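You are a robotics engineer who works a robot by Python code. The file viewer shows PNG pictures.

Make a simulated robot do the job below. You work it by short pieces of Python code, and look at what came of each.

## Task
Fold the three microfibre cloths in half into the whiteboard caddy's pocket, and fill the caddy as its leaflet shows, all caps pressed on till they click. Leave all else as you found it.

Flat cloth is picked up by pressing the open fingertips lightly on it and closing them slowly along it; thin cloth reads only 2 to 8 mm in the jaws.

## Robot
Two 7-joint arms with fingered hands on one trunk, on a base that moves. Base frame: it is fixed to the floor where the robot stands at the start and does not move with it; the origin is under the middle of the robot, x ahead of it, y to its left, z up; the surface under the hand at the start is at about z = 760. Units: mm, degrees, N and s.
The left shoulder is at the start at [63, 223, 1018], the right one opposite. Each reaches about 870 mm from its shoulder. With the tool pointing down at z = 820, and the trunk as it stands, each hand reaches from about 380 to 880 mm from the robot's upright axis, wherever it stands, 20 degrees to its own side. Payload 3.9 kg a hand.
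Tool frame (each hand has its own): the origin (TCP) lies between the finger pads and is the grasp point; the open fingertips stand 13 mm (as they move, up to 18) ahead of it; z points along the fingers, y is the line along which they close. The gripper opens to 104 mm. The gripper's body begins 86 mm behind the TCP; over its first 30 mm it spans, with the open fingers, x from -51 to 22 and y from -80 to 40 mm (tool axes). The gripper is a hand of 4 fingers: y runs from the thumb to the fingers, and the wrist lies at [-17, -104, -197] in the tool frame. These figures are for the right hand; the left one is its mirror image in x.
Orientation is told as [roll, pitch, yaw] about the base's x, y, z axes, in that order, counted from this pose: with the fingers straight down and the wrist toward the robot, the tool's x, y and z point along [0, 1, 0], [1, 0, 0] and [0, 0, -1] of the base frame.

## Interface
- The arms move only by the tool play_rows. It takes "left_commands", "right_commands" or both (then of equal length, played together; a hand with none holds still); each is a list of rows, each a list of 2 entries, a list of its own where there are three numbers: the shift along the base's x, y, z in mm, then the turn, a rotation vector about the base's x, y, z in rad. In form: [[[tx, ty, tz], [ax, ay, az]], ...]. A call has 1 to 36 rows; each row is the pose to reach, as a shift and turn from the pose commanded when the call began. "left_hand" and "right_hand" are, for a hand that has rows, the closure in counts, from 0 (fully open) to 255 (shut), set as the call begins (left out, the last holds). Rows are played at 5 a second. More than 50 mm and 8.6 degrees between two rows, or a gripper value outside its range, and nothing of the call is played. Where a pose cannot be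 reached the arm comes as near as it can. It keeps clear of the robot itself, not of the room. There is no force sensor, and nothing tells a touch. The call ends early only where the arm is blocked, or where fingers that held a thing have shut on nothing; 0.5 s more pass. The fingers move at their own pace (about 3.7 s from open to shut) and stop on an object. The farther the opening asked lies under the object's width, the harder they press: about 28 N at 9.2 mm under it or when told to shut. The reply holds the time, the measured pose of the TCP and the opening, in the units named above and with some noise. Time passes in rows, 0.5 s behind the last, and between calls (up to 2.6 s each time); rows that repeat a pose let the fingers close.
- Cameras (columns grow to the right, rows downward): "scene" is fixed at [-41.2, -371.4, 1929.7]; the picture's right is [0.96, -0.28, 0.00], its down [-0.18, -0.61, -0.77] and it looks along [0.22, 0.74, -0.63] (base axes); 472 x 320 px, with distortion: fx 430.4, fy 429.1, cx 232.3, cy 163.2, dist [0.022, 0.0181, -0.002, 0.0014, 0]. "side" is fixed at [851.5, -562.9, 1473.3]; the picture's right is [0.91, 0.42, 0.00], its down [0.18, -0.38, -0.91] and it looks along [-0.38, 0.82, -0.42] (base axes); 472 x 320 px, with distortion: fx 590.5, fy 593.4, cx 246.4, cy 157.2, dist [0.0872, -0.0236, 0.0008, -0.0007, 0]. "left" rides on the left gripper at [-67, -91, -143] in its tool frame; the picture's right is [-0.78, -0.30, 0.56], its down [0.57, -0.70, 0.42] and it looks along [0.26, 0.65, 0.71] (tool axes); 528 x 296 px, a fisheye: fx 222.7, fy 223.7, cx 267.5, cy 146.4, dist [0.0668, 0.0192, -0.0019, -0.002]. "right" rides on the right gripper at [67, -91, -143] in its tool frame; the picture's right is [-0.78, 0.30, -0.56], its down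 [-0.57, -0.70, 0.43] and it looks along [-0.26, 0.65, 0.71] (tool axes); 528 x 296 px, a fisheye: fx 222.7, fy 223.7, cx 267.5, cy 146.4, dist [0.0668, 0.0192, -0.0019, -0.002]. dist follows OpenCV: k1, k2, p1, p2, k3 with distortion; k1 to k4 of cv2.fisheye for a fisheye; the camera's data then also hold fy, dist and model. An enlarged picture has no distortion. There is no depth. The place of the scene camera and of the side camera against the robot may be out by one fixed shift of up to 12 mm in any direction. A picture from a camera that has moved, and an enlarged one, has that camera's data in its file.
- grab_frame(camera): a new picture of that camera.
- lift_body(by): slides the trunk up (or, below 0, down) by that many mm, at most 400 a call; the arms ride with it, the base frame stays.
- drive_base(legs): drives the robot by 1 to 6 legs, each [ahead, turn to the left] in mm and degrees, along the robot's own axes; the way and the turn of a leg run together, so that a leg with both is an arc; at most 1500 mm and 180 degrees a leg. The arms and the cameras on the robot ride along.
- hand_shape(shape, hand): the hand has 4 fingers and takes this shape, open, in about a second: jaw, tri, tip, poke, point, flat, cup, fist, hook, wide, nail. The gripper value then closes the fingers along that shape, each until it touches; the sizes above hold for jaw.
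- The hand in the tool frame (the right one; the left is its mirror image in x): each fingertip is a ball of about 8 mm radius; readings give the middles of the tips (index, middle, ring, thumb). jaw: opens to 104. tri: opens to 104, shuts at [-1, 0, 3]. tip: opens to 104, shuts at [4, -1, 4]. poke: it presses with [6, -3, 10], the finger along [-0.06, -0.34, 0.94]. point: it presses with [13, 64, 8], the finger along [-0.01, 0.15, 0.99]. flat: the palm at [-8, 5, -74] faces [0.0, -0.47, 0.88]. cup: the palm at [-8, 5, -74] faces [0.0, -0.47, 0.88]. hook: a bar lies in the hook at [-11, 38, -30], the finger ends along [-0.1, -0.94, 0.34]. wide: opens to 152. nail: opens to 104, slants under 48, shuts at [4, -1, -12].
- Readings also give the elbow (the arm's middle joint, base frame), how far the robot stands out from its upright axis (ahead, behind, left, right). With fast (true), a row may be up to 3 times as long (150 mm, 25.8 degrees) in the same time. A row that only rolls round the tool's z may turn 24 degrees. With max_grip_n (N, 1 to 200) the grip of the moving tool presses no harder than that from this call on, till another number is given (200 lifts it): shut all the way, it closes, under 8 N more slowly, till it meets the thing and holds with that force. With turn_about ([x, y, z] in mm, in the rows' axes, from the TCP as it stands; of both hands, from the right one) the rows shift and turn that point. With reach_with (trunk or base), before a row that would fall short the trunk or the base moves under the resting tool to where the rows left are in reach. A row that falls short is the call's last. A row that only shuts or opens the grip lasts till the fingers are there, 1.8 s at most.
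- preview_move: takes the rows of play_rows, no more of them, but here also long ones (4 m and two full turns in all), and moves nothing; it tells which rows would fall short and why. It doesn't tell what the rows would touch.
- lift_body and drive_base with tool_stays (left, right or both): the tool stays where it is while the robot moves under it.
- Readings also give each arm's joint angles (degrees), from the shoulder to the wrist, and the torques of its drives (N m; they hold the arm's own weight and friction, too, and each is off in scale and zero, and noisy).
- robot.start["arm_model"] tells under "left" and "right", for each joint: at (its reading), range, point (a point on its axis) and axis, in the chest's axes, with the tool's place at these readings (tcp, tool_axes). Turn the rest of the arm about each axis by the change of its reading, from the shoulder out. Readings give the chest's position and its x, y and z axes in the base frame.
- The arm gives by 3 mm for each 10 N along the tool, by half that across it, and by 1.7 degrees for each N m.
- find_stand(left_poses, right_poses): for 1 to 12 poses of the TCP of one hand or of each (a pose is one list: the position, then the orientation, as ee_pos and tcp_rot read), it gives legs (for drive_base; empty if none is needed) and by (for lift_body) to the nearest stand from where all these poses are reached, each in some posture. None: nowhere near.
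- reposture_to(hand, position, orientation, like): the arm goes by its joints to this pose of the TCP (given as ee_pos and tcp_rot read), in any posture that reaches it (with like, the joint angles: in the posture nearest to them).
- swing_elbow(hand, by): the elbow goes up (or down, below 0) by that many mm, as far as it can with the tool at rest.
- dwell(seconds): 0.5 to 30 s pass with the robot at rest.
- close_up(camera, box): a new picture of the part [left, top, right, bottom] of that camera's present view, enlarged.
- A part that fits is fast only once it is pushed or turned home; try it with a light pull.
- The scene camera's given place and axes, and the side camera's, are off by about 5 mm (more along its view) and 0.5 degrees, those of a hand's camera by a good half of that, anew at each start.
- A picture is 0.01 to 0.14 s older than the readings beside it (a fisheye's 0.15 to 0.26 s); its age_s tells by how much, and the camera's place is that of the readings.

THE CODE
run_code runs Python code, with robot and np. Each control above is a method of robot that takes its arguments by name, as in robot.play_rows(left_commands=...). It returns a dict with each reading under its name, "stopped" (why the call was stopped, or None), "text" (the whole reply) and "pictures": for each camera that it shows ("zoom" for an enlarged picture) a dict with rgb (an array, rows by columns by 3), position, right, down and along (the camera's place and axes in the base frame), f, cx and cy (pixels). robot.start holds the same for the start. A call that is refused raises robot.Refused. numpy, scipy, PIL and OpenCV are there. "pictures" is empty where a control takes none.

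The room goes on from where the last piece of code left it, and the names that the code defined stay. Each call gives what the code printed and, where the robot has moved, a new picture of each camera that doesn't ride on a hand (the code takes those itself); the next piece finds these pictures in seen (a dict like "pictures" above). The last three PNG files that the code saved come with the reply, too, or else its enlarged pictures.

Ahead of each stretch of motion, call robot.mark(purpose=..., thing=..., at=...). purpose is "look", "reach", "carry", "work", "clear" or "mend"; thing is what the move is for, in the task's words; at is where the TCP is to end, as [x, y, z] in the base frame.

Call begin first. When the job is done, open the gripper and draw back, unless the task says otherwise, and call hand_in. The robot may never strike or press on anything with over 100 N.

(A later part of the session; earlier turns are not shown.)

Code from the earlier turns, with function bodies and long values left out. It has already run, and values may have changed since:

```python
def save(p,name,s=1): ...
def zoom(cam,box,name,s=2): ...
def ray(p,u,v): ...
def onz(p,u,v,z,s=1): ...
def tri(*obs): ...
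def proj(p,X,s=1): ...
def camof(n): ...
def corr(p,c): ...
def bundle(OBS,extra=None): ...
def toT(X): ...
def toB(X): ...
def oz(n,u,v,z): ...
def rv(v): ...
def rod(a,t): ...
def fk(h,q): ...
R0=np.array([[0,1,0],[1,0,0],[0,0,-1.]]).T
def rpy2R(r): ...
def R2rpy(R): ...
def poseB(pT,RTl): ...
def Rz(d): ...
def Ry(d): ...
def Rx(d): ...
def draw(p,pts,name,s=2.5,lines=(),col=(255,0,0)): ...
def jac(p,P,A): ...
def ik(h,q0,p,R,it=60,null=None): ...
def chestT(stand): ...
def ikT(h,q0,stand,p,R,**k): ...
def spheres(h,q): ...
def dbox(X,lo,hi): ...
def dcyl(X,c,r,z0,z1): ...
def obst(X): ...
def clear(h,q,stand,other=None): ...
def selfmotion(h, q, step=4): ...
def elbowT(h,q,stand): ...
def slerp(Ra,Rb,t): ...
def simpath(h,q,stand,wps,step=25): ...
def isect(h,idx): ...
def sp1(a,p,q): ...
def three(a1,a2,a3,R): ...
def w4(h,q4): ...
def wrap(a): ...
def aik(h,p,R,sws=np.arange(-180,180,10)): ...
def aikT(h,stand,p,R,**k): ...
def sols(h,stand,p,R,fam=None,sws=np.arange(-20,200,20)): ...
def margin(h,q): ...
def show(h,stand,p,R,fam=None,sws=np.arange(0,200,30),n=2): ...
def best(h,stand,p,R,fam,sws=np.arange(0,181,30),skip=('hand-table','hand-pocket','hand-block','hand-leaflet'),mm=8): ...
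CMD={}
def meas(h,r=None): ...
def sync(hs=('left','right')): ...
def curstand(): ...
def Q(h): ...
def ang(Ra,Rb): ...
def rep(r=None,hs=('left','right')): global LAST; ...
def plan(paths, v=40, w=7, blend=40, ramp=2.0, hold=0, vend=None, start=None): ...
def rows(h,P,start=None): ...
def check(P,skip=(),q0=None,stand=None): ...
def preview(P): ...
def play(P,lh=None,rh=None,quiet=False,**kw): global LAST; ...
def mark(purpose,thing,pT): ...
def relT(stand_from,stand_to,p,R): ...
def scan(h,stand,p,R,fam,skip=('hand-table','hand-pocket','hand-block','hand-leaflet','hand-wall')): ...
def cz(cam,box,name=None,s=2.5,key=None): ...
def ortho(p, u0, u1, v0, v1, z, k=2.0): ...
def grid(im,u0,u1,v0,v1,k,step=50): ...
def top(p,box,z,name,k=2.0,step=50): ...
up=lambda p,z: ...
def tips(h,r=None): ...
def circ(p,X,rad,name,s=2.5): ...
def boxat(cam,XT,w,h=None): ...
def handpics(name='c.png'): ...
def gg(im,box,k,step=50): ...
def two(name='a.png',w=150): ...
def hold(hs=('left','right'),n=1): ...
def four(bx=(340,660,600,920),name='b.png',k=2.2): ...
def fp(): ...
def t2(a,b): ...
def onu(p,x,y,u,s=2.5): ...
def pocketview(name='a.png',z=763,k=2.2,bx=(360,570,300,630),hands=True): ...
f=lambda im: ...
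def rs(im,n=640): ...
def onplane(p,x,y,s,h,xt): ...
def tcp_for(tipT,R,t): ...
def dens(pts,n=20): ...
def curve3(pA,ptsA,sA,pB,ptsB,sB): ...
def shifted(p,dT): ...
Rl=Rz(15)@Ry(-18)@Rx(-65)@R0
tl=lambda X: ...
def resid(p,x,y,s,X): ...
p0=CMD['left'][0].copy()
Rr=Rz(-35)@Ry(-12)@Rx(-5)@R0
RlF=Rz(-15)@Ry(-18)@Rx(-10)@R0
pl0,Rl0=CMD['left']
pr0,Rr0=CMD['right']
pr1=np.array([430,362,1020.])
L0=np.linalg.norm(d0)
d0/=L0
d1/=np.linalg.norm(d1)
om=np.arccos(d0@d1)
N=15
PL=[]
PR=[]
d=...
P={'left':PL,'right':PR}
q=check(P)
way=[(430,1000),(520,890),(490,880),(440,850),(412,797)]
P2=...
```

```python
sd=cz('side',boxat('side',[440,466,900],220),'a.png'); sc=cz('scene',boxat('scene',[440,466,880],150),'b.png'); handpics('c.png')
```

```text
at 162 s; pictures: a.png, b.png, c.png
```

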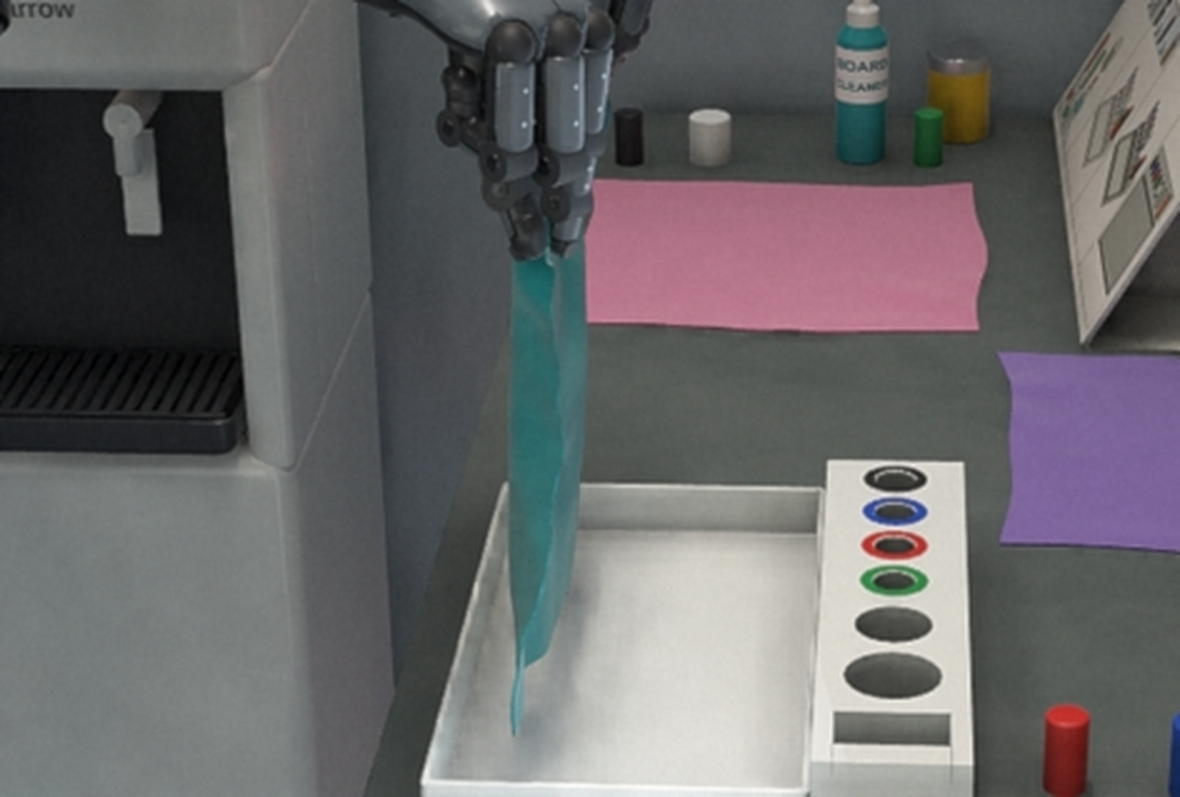

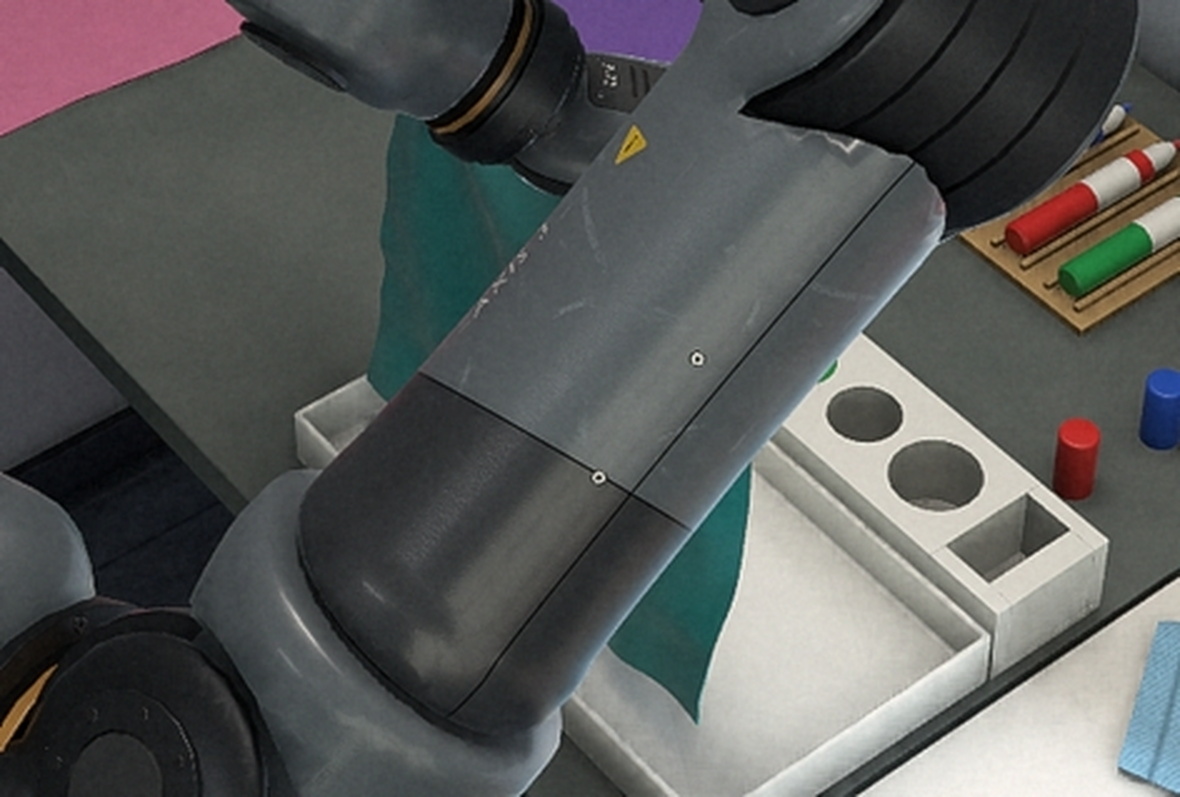

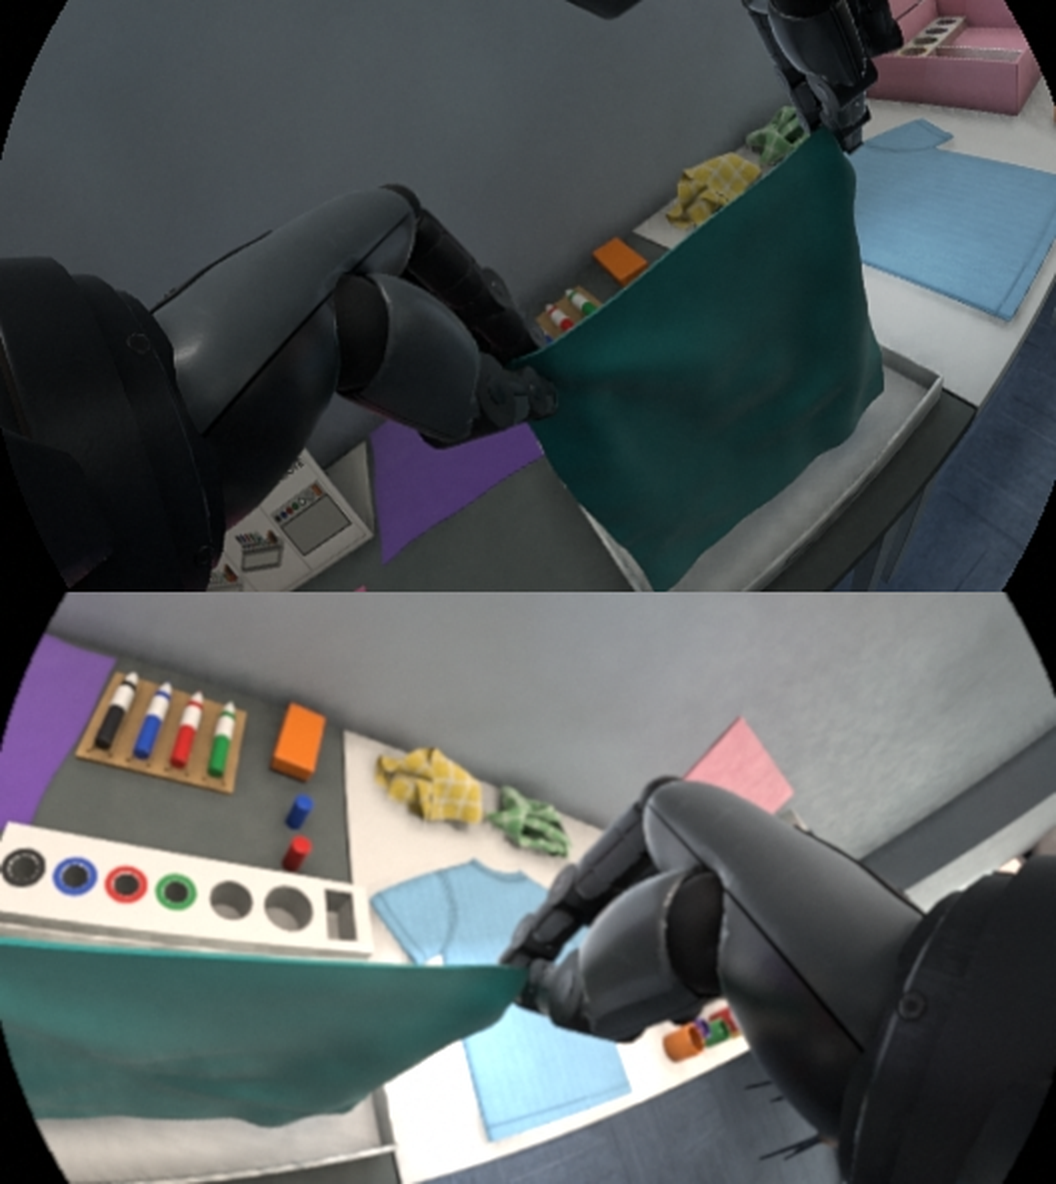

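```python
print('BR',t2((514,737),(698,725)))
lc=cz('left',[280,150,460,296],'a.png',s=2)
```

```text
BR (array([414.2, 359.9, 785.1]), [0.1, 0.1])
at 163 s; pictures: a.png
```

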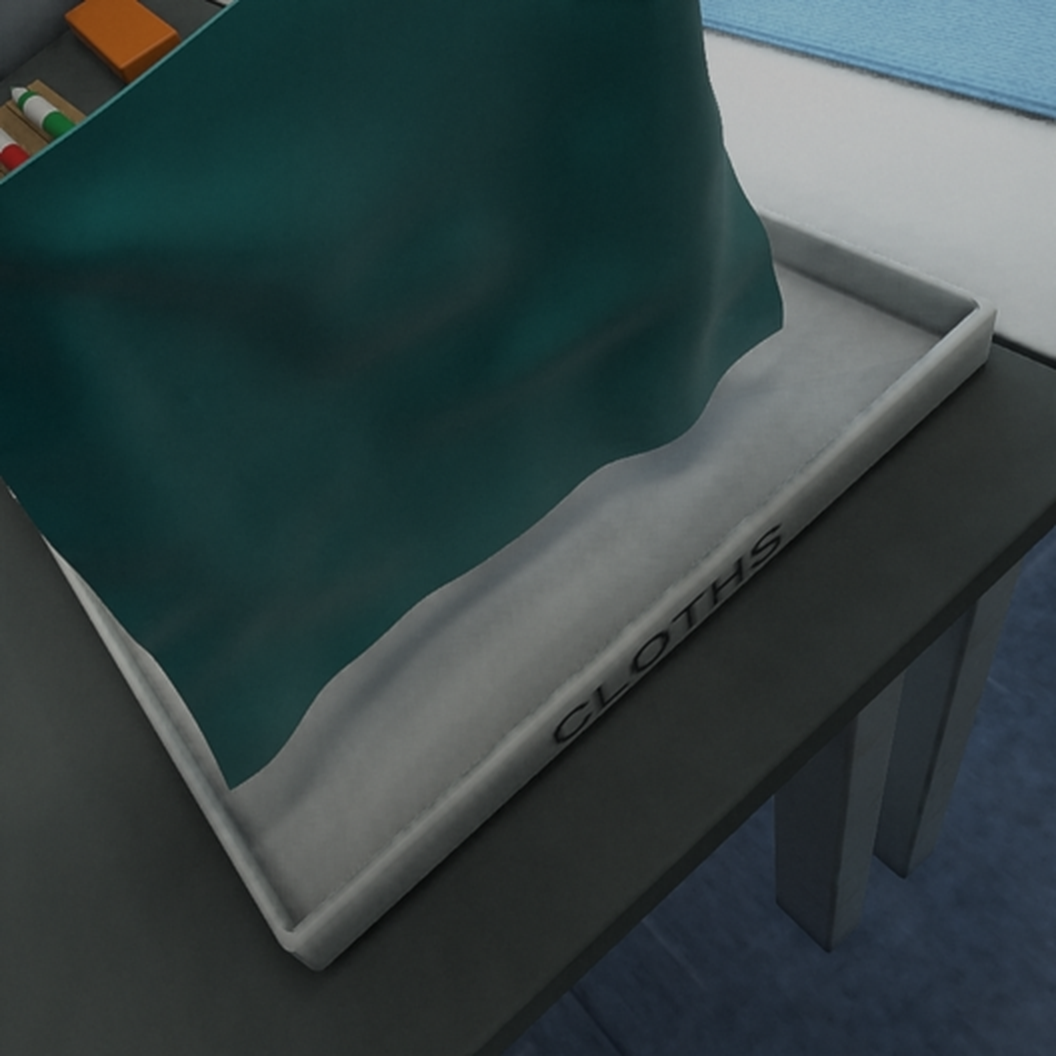

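```python
X,e=tri((lc,231,790,2),(sc,367,378,2.5)); print('BL',toT(X),e)
X,e=tri((lc,782,329,2),(sc,698,725,2.5)); print('BR',toT(X),e)
X,e=tri((lc,782,329,2),(sd,514,737,2.5)); print('BR',toT(X),e)
print('rim corner',toT(onz(lc,293,932,786,2)),toT(onz(lc,978,305,786,2)))
for x,y in ((320,690),(430,595),(610,463),(690,428)): print(onu(lc,x,y,424,2).round(0),toT(onz(lc,x,y,785,2)).round(0))
```

```text
BL [417.1 605.8 796. ] [1.0, 1.0]
BR [415.3 359.8 785.1] [1.2, 1.2]
BR [415.3 359.6 785.6] [1.0, 1.0]
rim corner [385.9 613.2 786. ] [386.5 319.8 786. ]
[424. 564. 792.] [427. 564. 785.]
[424. 515. 791.] [426. 514. 785.]
[424. 433. 775.] [421. 437. 785.]
[424. 396. 753.] [413. 410. 785.]
at 163 s; pictures: none, as the robot has not moved
```

```python
mark('work','teal cloth: lay it into the pocket and fold it in half',[412,357,797])
def both(way,vl=566,vr=357,dz=-4,du=0):
    return {'left':[(np.array([w[0]+du,vl,w[1]+dz]),RlF)+tuple(w[2:]) for w in way],'right':[(np.array([w[0],vr,w[1]]),Rr)+tuple(w[2:]) for w in way]}
P=plan(both([(431,1005),(436,990),(452,966)]),v=10,blend=10); check(P)
play(P)
```

```text
sim left rows 9 err 0.0 margin 12 q [ 34.  44. -36. 126.  43. -61.  33.] el [ 34. 817. 968.] [(57, 'elbow-disp', 0), (63, 'hand-ocam', 0), (70, 'elbow-jug', 0), (187, 'fore-chest', 3)]
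  sim right rows 9 err 0.1 margin 22 q [ 130.   54. -124.  116.  -95.   88.  -50.] el [ 323.  170. 1348.] [(63, 'cam-ohand', 0), (189, 'wrist-chest', 1), (197, 'elbow-chest', 6), (238, 'hand-pocket', 8)]
t 164.9 stopped: None stand [ -56.6  361.1   21.1 1130.9]
  NOTE ["left joints allow a turn about the tool's z of: [200.0, -50.0]", "right joints allow a turn about the tool's z of: [250.0, -90.0]"]
  left [452.5 564.8 961.8] rpy [ -9.8 -18.1 -15.3] err [ 0.5 -1.2 -0.2] 0.3 w 0.0 q [ 34.  44. -36. 126.  43. -61.  33.] el [ 35. 816. 968.] [(65, 'hand-ocam'), (71, 'elbow-disp')]
  right [452.7 356.2 966.1] rpy [ -4.8 -12.  -35. ] err [ 0.7 -0.8  0.1] 0.2 w 0.0 q [ 130.   54. -124.  116.  -95.   89.  -50.] el [ 324.  167. 1346.] [(65, 'cam-ohand'), (198, 'elbow-chest')]
at 165 s; pictures: scene, side
```

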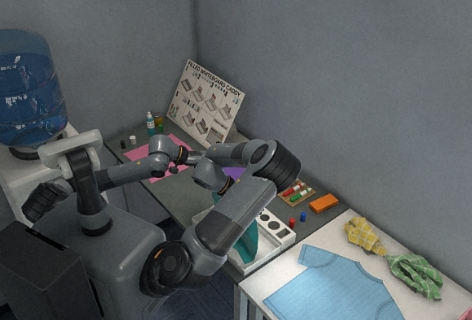

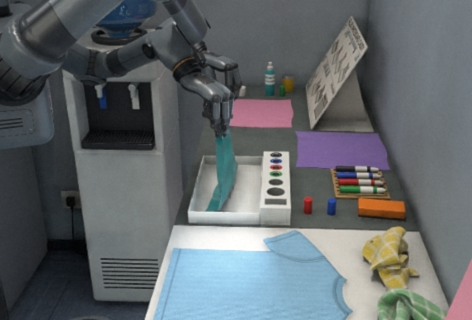

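```python
sd=cz('side',boxat('side',[440,466,830],150),'a.png'); pocketview('b.png'); handpics('c.png')
```

```text
at 166 s; pictures: a.png, b.png, c.png
```

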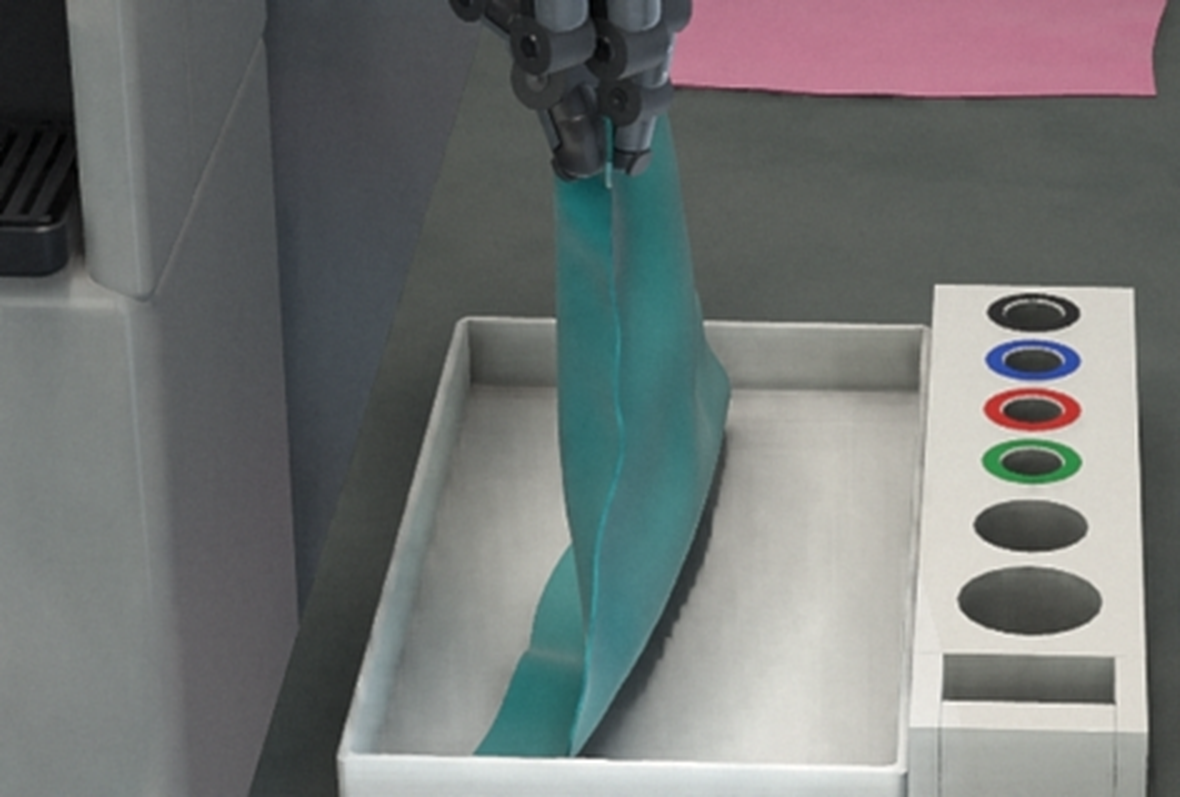

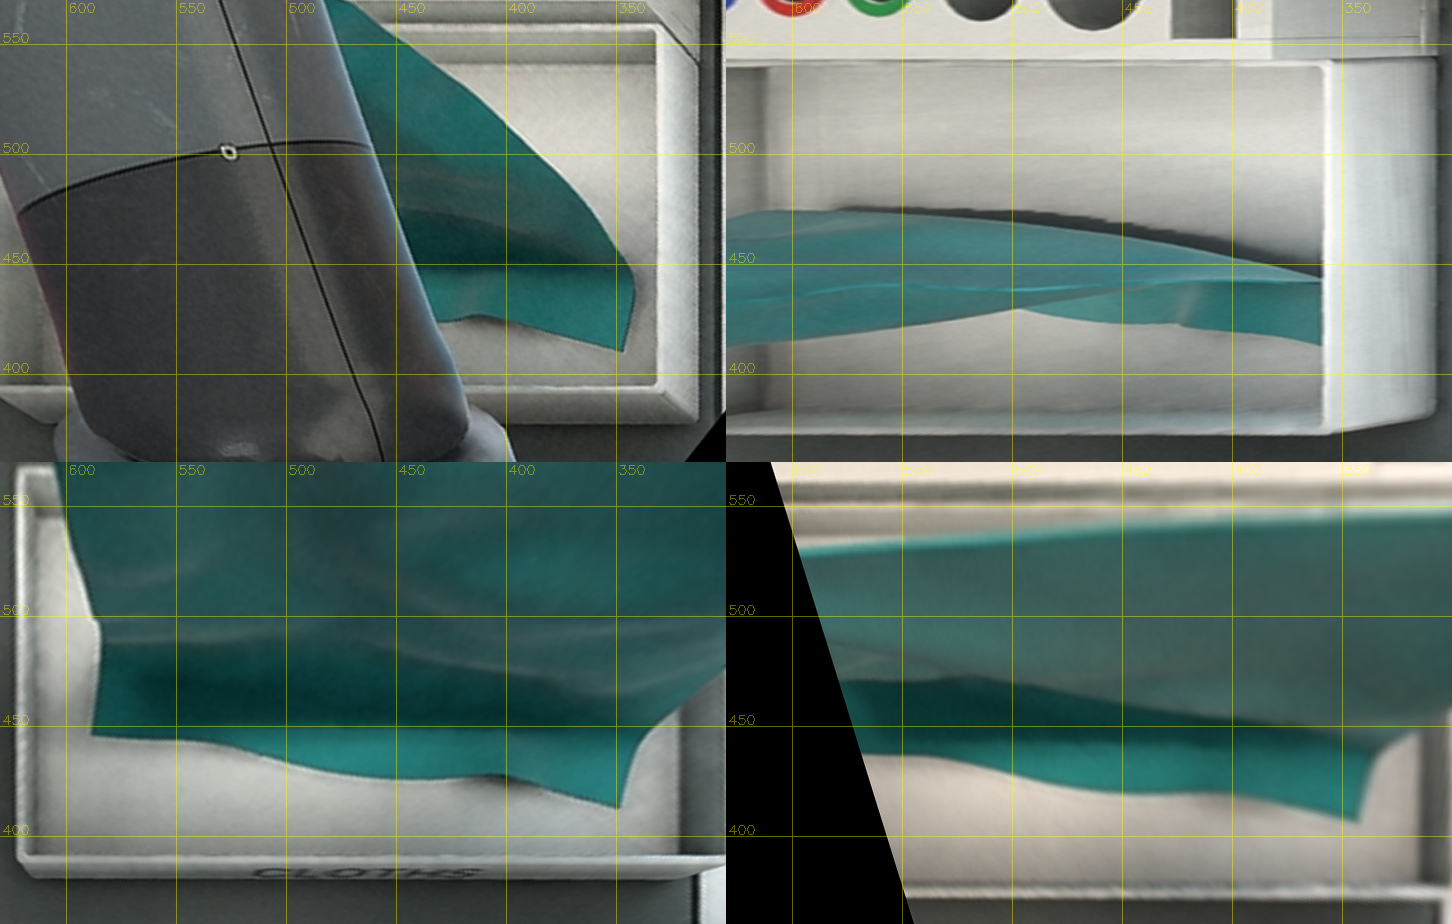

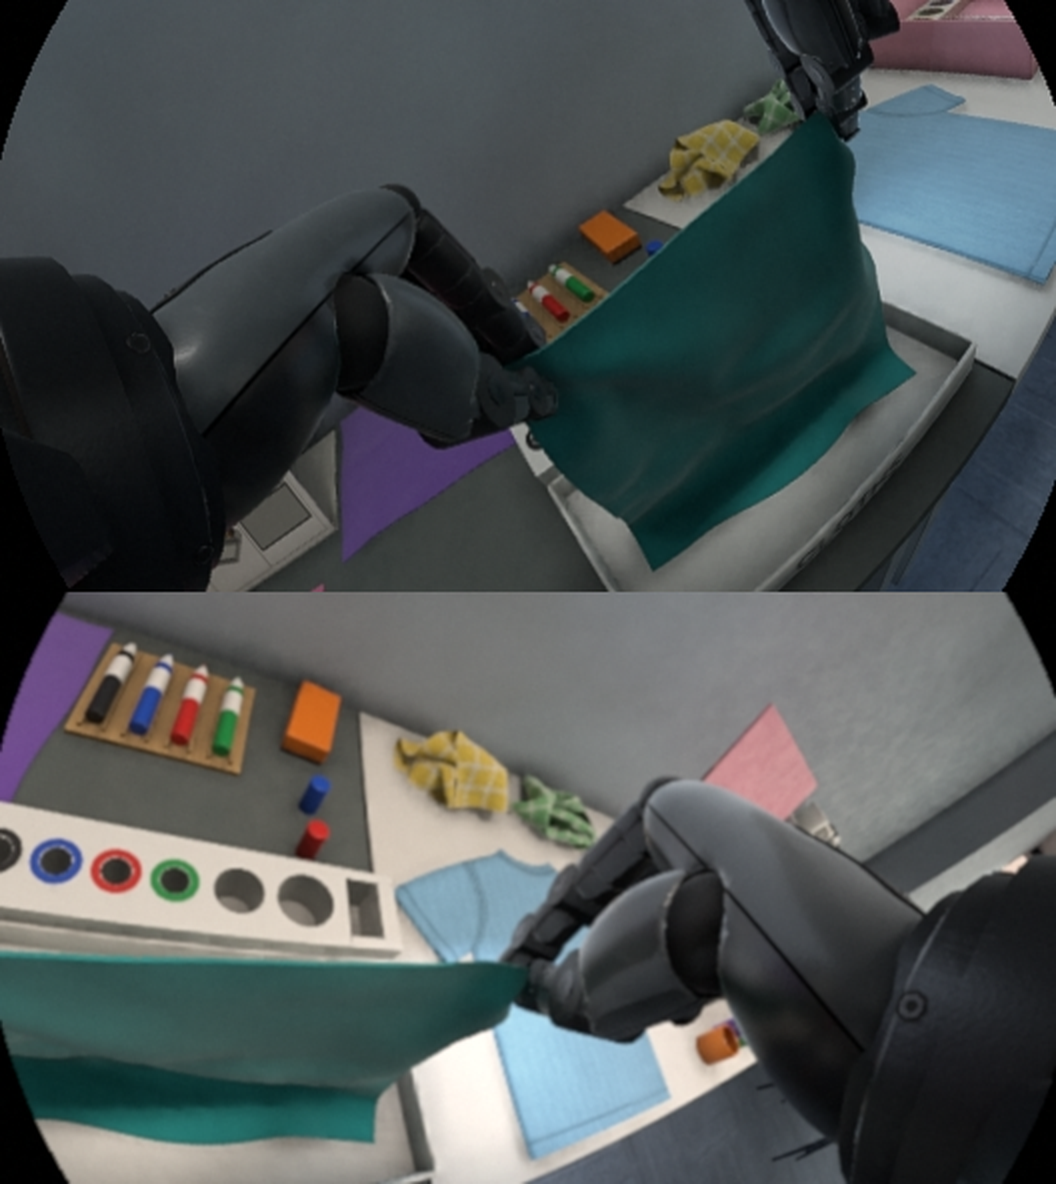

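```python
P=plan({'left':[([405,563,966],RlF)],'right':[([432,357,968],Rr)]},v=10); check(P); play(P)
```

```text
sim left rows 7 err 0.1 margin 8 q [ 27.  48. -33. 136.  41. -63.  36.] el [ -1. 826. 965.] [(56, 'hand-ocam', 5), (61, 'elbow-disp', 6), (81, 'elbow-jug', 4), (165, 'fore-chest', 6)]
  sim right rows 7 err 0.0 margin 24 q [ 131.   54. -122.  119.  -94.   90.  -48.] el [ 321.  170. 1350.] [(56, 'cam-ohand', 5), (190, 'wrist-chest', 6), (197, 'elbow-chest', 0), (238, 'hand-pocket', 0)]
t 169.9 stopped: None stand [ -56.6  360.9   21.1 1131.1]
  NOTE ["left joints allow a turn about the tool's z of: [190.0, -40.0]", "right joints allow a turn about the tool's z of: [250.0, -90.0]"]
  left [405.8 561.3 965.7] rpy [ -9.8 -18.2 -15.2] err [ 0.8 -1.7 -0.3] 0.3 w 0.0 q [ 28.  48. -34. 136.  41. -62.  36.] el [ -0. 827. 968.] [(56, 'hand-ocam'), (60, 'elbow-disp')]
  right [432.2 355.8 967.7] rpy [ -4.8 -12.  -35. ] err [ 0.2 -1.2 -0.3] 0.2 w 0.0 q [ 130.   54. -122.  119.  -94.   90.  -48.] el [ 321.  168. 1350.] [(56, 'cam-ohand'), (189, 'wrist-chest')]
at 170 s; pictures: scene, side
```

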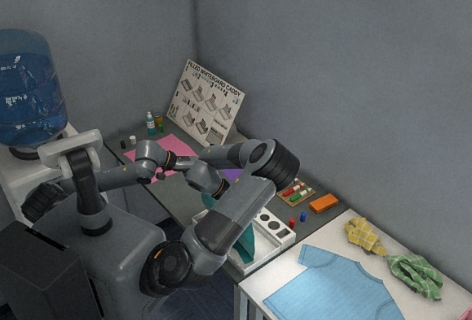

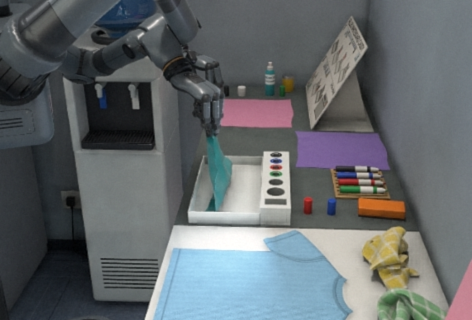

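```python
sd=cz('side',boxat('side',[440,466,830],150),'a.png'); pocketview('b.png')
```

```text
at 171 s; pictures: a.png, b.png
```

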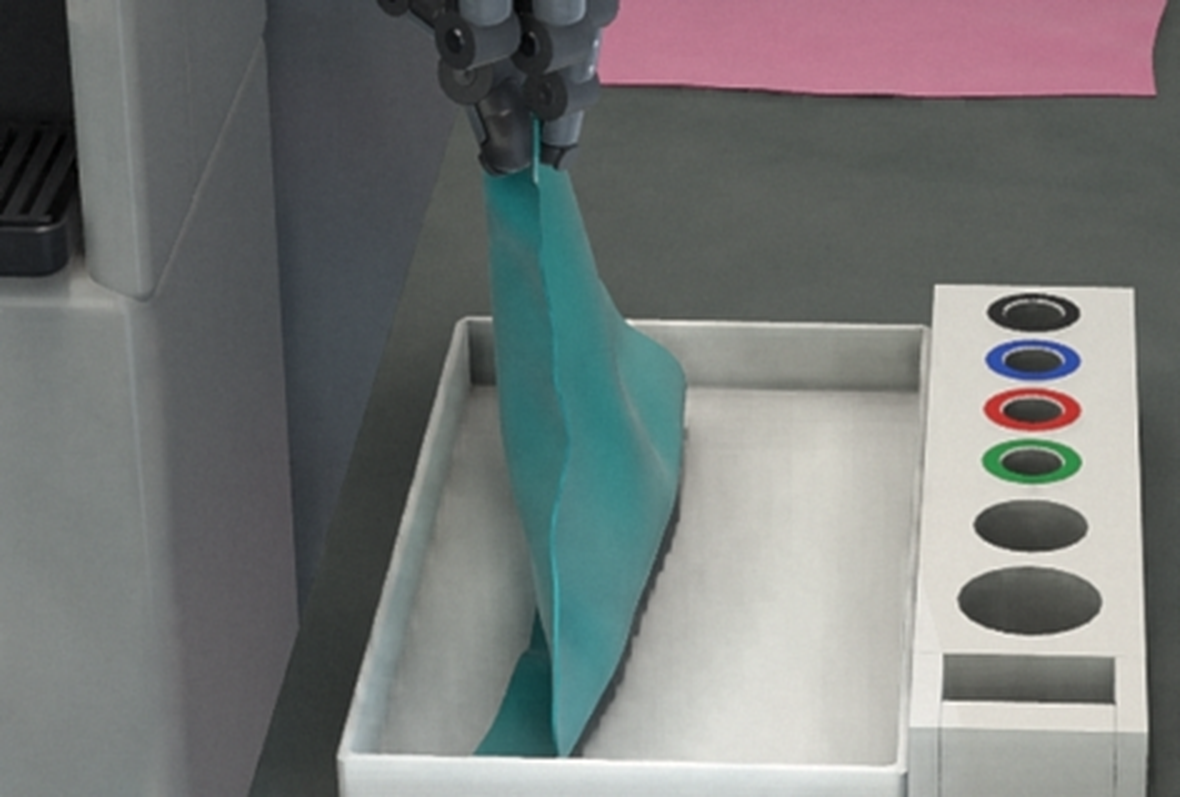

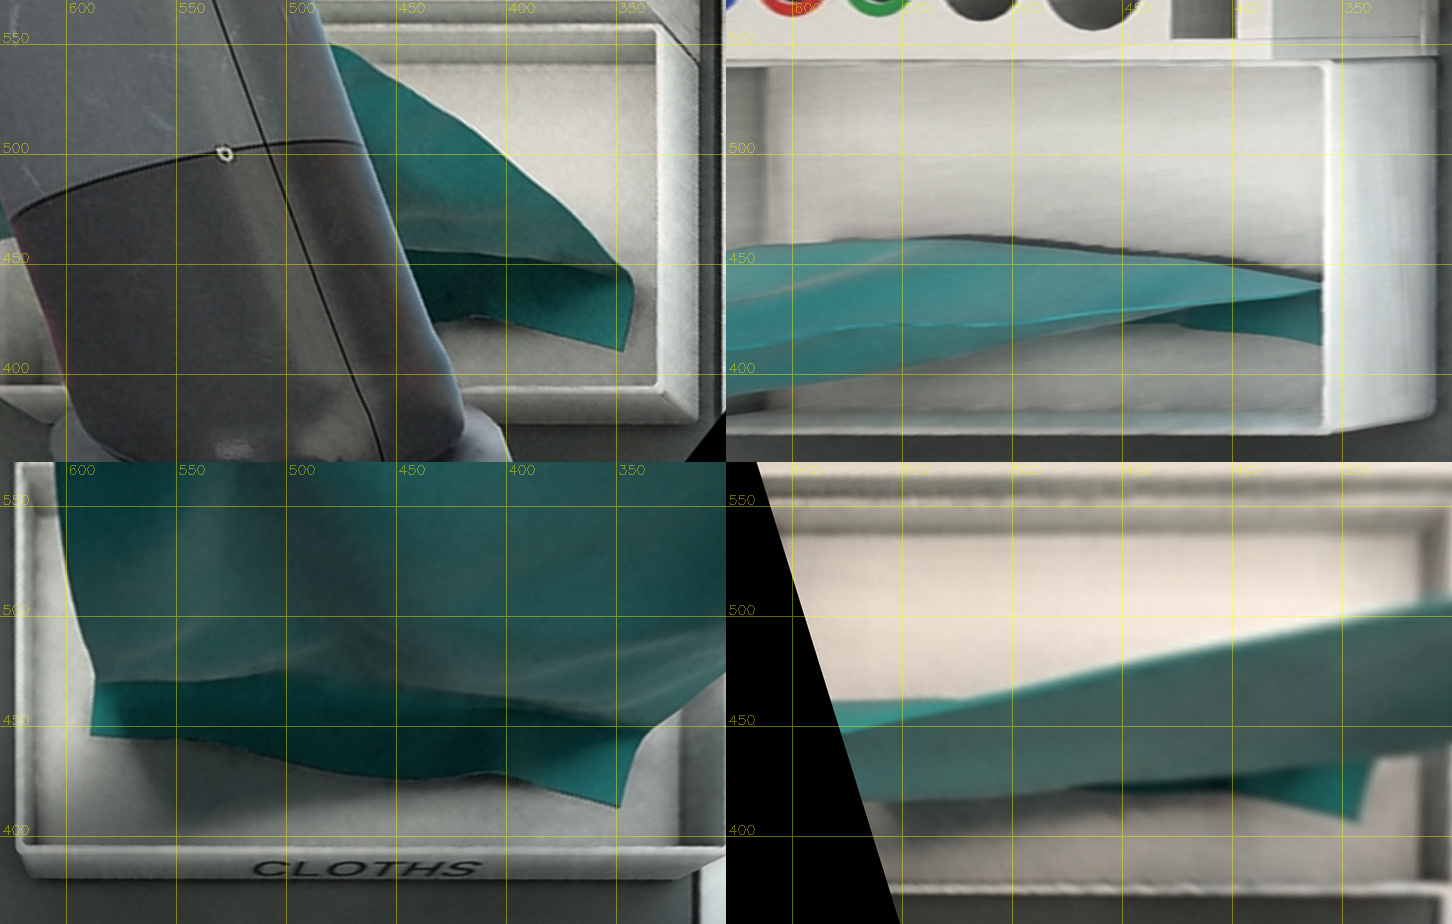

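```python
RlF=Rz(-15)@Ry(-13)@Rx(-10)@R0
P=plan({'left':[([403,565,995],RlF),([394,566,1002],RlF)],'right':[([418,357,998],Rr),([394,357,1005],Rr)]},v=12,blend=10); check(P); play(P)
```

```text
sim left rows 7 err 0.1 margin 7 q [ 35.  50. -30. 137.  52. -71.  39.] el [ 22. 838. 994.] [(49, 'elbow-disp', 6), (56, 'hand-ocam', 0), (63, 'cam-owrist', 5), (64, 'elbow-jug', 5)]
  sim right rows 7 err 0.1 margin 20 q [ 136.   56. -119.  124.  -88.   94.  -47.] el [ 303.  157. 1369.] [(56, 'cam-ohand', 0), (63, 'wrist-ocam', 5), (155, 'wrist-chest', 6), (244, 'hand-pocket', 0)]
t 175.3 stopped: None stand [ -56.7  361.    21.1 1131.4]
  NOTE ["left joints allow a turn about the tool's z of: [200.0, -40.0]", "right joints allow a turn about the tool's z of: [250.0, -100.0]"]
  left [ 394.2  564.9 1002.3] rpy [ -9.7 -13.  -15.2] err [ 0.2 -1.1  0.3] 0.3 w 0.0 q [ 35.  50. -30. 137.  51. -72.  39.] el [ 23. 837. 994.] [(50, 'elbow-disp'), (63, 'cam-owrist')]
  right [ 393.9  355.8 1005.2] rpy [ -4.8 -12.1 -35. ] err [-0.1 -1.2  0.2] 0.2 w 0.0 q [ 136.   56. -120.  124.  -88.   94.  -47.] el [ 302.  156. 1370.] [(63, 'wrist-ocam'), (153, 'wrist-chest')]
at 175 s; pictures: scene, side
```

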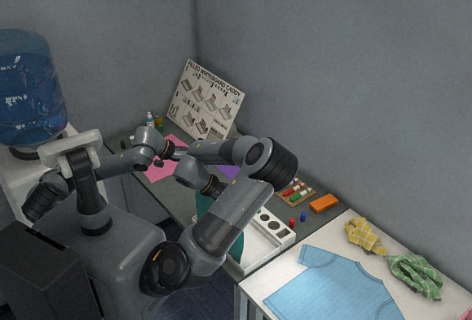

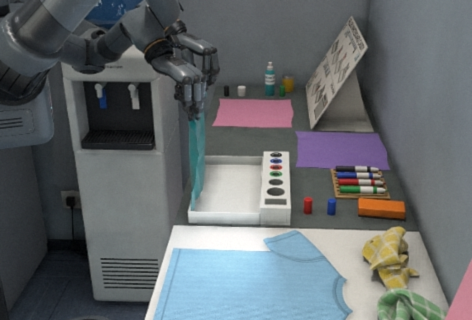

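```python
sd=cz('side',boxat('side',[440,466,830],150),'a.png'); lc=cz('left',boxat('left',[400,466,790],170,170),'b.png',s=2)
```

```text
at 176 s; pictures: a.png, b.png
```

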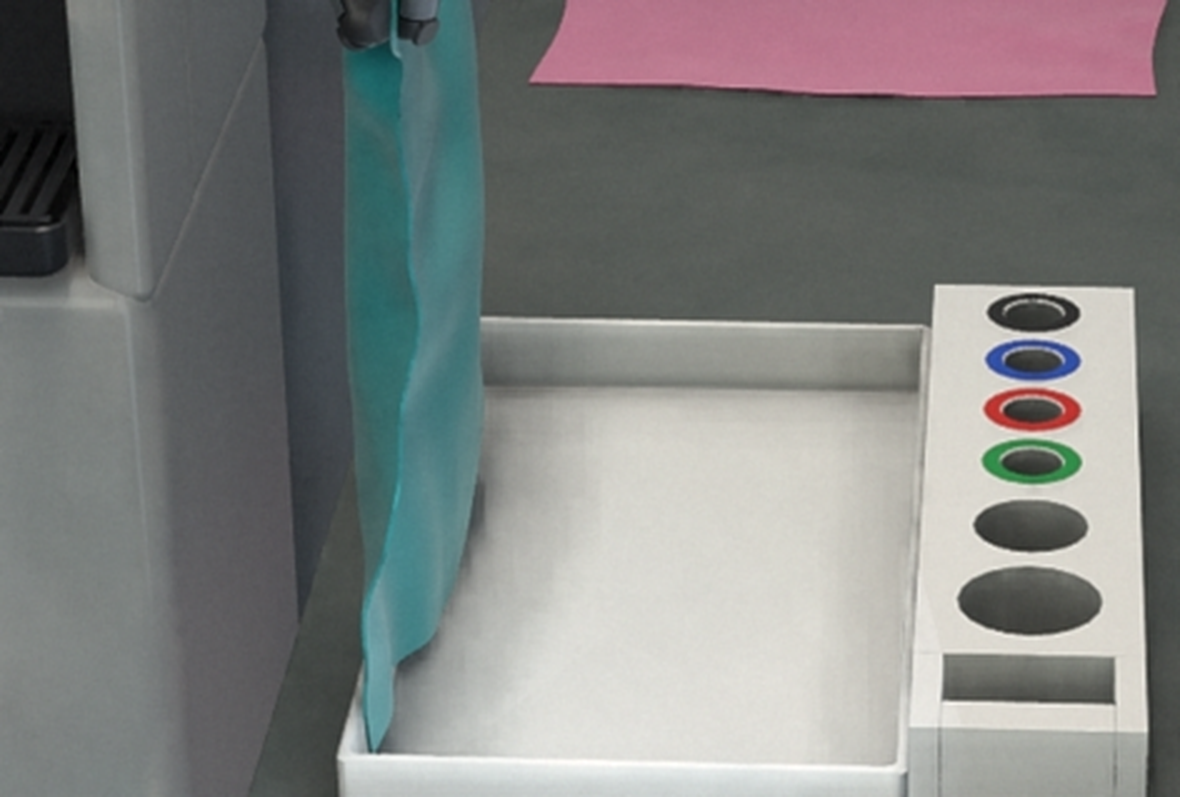

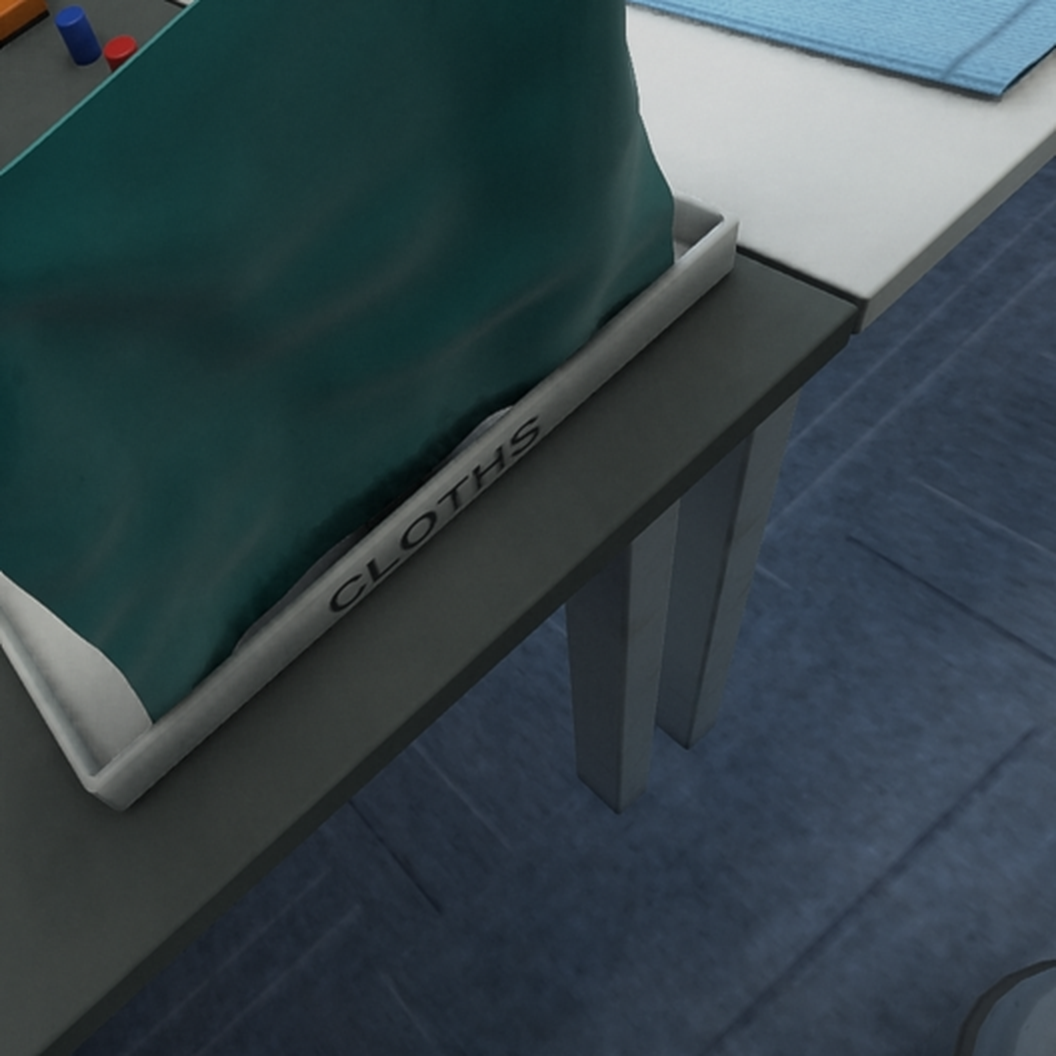

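```python
P=plan(both([(402,997,8),(409,985,10),(448,953,18),(522,882,18)],dz=-4),v=18,blend=10); check(P); play(P)
```

```text
sim left rows 13 err 0.1 margin 8 q [ 40.  35. -44. 105.  43. -54.  27.] el [ 80. 787. 965.] [(51, 'elbow-disp', 0), (63, 'cam-owrist', 0), (65, 'elbow-jug', 0), (132, 'hand-block', 12)]
  sim right rows 13 err 0.1 margin 20 q [ 117.   47. -127.  102. -103.   80.  -51.] el [ 360.  201. 1295.] [(63, 'wrist-ocam', 0), (143, 'hand-block', 12), (154, 'hand-pocket', 12), (158, 'wrist-chest', 0)]
t 180.8 stopped: None stand [ -56.6  360.9   21.1 1131.2]
  NOTE ["left joints allow a turn about the tool's z of: [130.0, -40.0]", "right joints allow a turn about the tool's z of: [260.0, -80.0]"]
  left [522.5 564.5 877.7] rpy [-10.1 -12.9 -14.9] err [ 0.5 -1.5 -0.3] 0.2 w 0.0 q [ 40.  35. -44. 105.  43. -54.  27.] el [ 80. 786. 964.] [(63, 'cam-owrist'), (101, 'elbow-disp')]
  right [522.  355.8 882.3] rpy [ -4.9 -12.  -35. ] err [-0.  -1.2  0.3] 0.1 w 0.0 q [ 117.   47. -127.  102. -103.   80.  -51.] el [ 360.  200. 1295.] [(63, 'wrist-ocam'), (143, 'hand-block')]
at 181 s; pictures: scene, side
```

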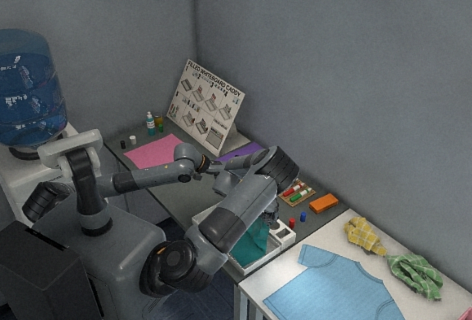

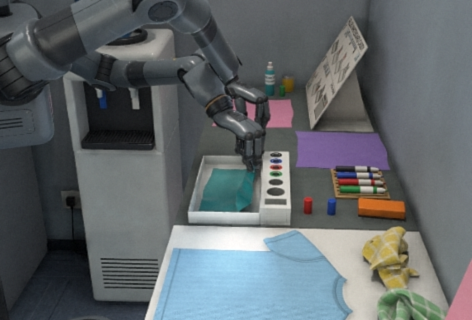

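```python
sd=cz('side',boxat('side',[470,466,810],150),'a.png'); pocketview('b.png')
```

```text
at 182 s; pictures: a.png, b.png
```

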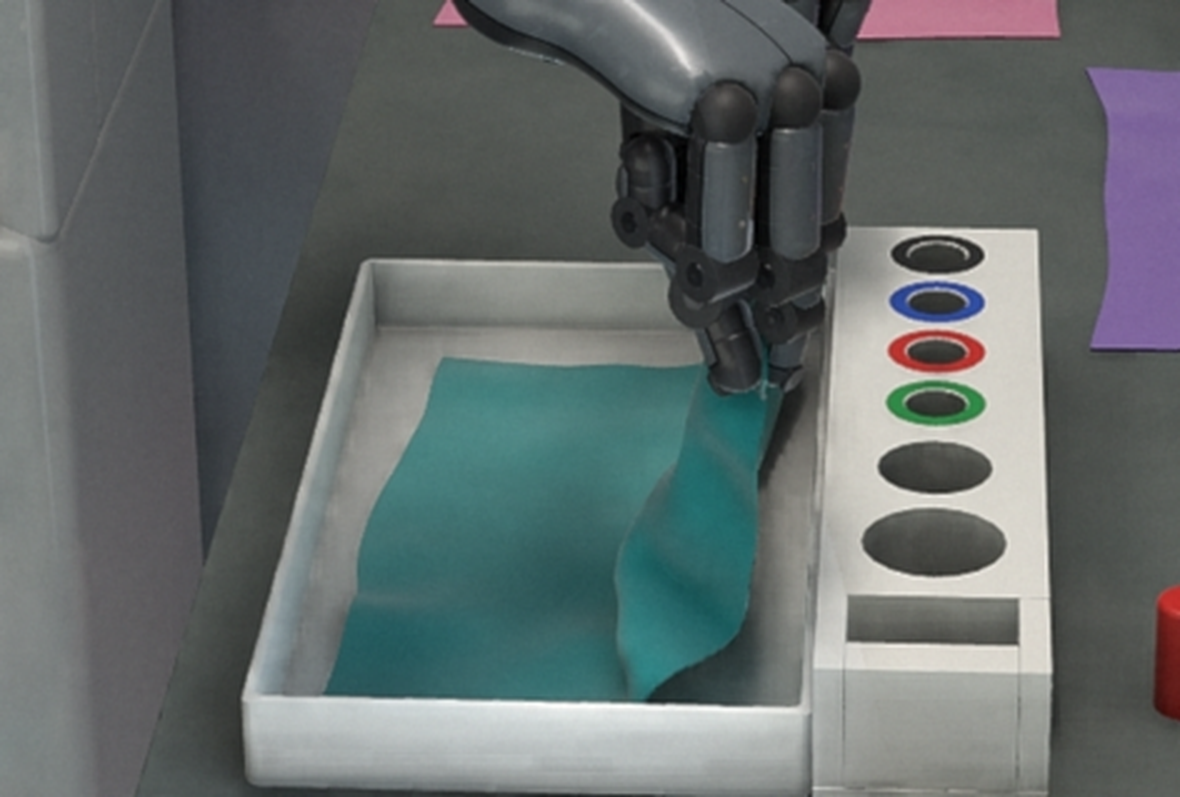

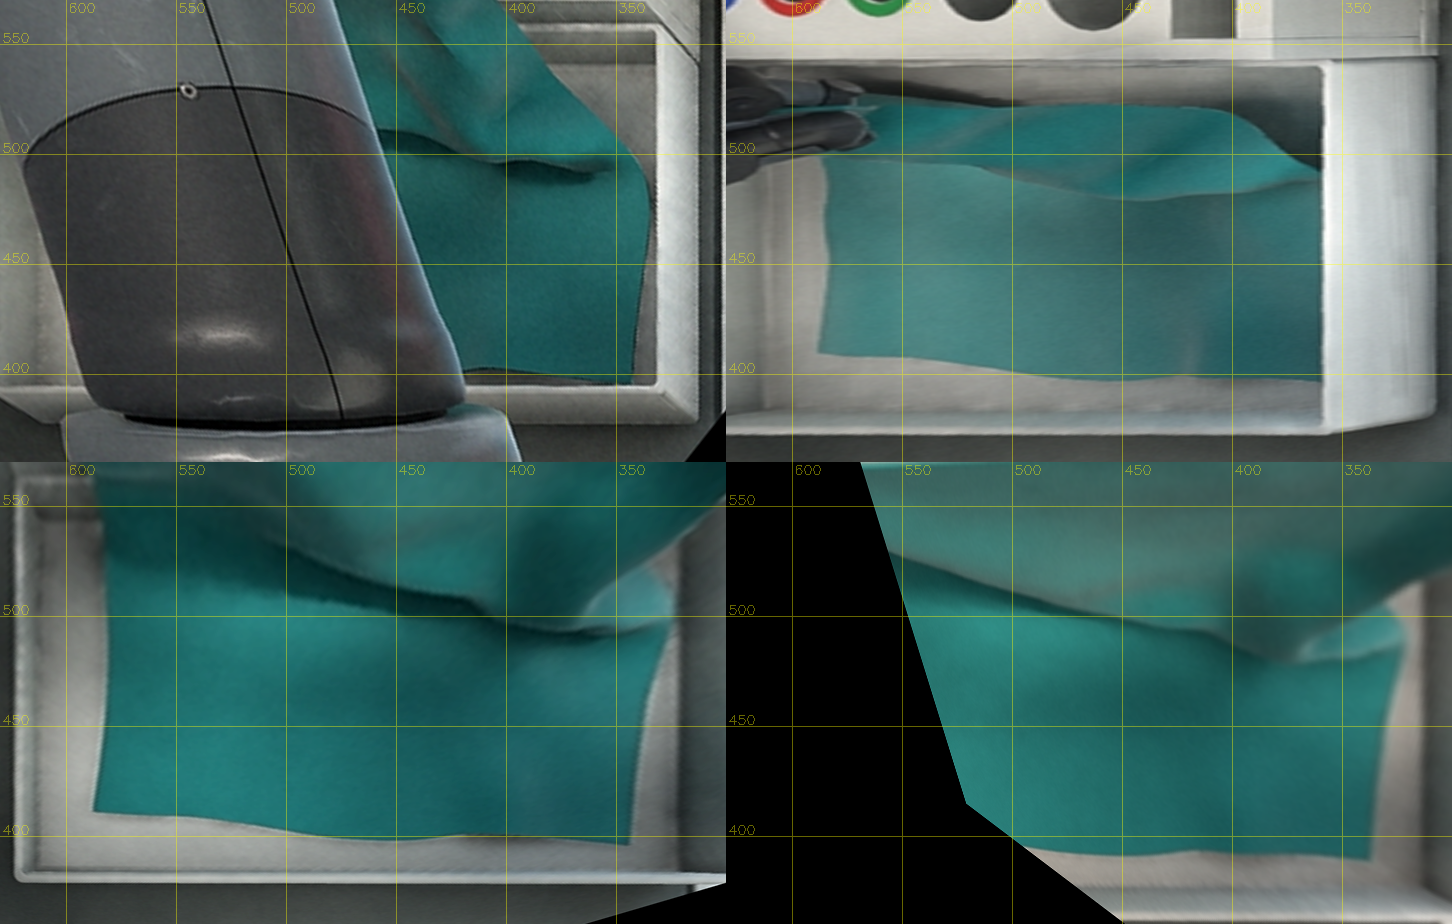

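```python
Rl2=Ry(-15)@RlF; Rr2=Ry(-15)@Rr
wl=[(487,878),(452,850),(433,818),(428,796)]; wr=[(480,879),(440,850),(418,818),(411,795)]; fr=[0.3,0.65,0.9,1]
P=plan({'left':[([w[0],566,w[1]],slerp(RlF,Rl2,f_)) for w,f_ in zip(wl,fr)],'right':[([w[0],356,w[1]],slerp(Rr,Rr2,f_)) for w,f_ in zip(wr,fr)]},v=16,blend=20); check(P)
if preview(P): play(P)
```

```text
sim left rows 11 err 0.0 margin 24 q [ 10.  39. -44. 117.  15. -31.  27.] el [-64. 772. 900.] [(42, 'cam-ocap', 10), (57, 'hand-pocket', 10), (62, 'cam-owrist', 1), (86, 'hand-table', 10)]
  sim right rows 11 err 0.0 margin 19 q [ 107.   24. -128.  111. -111.   93.  -10.] el [ 366.  301. 1224.] [(42, 'cap-ocam', 10), (59, 'hand-pocket', 10), (62, 'wrist-ocam', 1), (88, 'hand-table', 10)]
  preview: every row is in reach
t 187.0 stopped: None stand [ -56.9  361.    21.1 1132.1]
  NOTE ["left joints allow a turn about the tool's z of: [40.0, -20.0]", "right joints allow a turn about the tool's z of: [230.0, -90.0]"]
  left [428.2 564.5 796. ] rpy [ -5.4 -27.4 -16.5] err [ 0.2 -1.5  0. ] 0.3 w 0.0 q [ 10.  38. -44. 117.  14. -32.  27.] el [-64. 769. 899.] [(42, 'cam-ocap'), (56, 'hand-pocket')]
  right [411.3 355.1 795.3] rpy [  4.5 -23.9 -37.9] err [ 0.3 -0.9  0.3] 0.2 w 0.0 q [ 107.   24. -128.  111. -111.   92.   -9.] el [ 365.  301. 1226.] [(42, 'cap-ocam'), (59, 'hand-pocket')]
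at 187 s; pictures: scene, side
```

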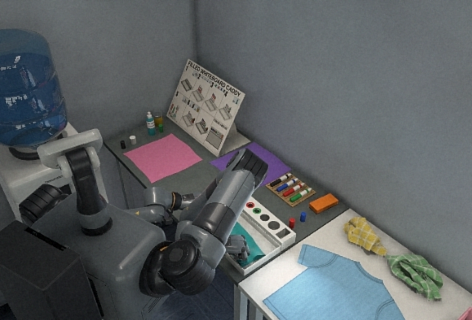

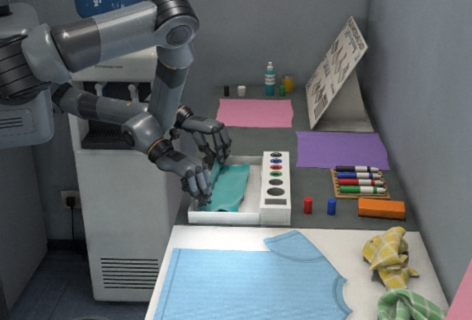

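```python
sd=cz('side',boxat('side',[460,466,790],140),'a.png'); pocketview('b.png',z=768); handpics('c.png')
```

```text
at 187 s; pictures: a.png, b.png, c.png
```

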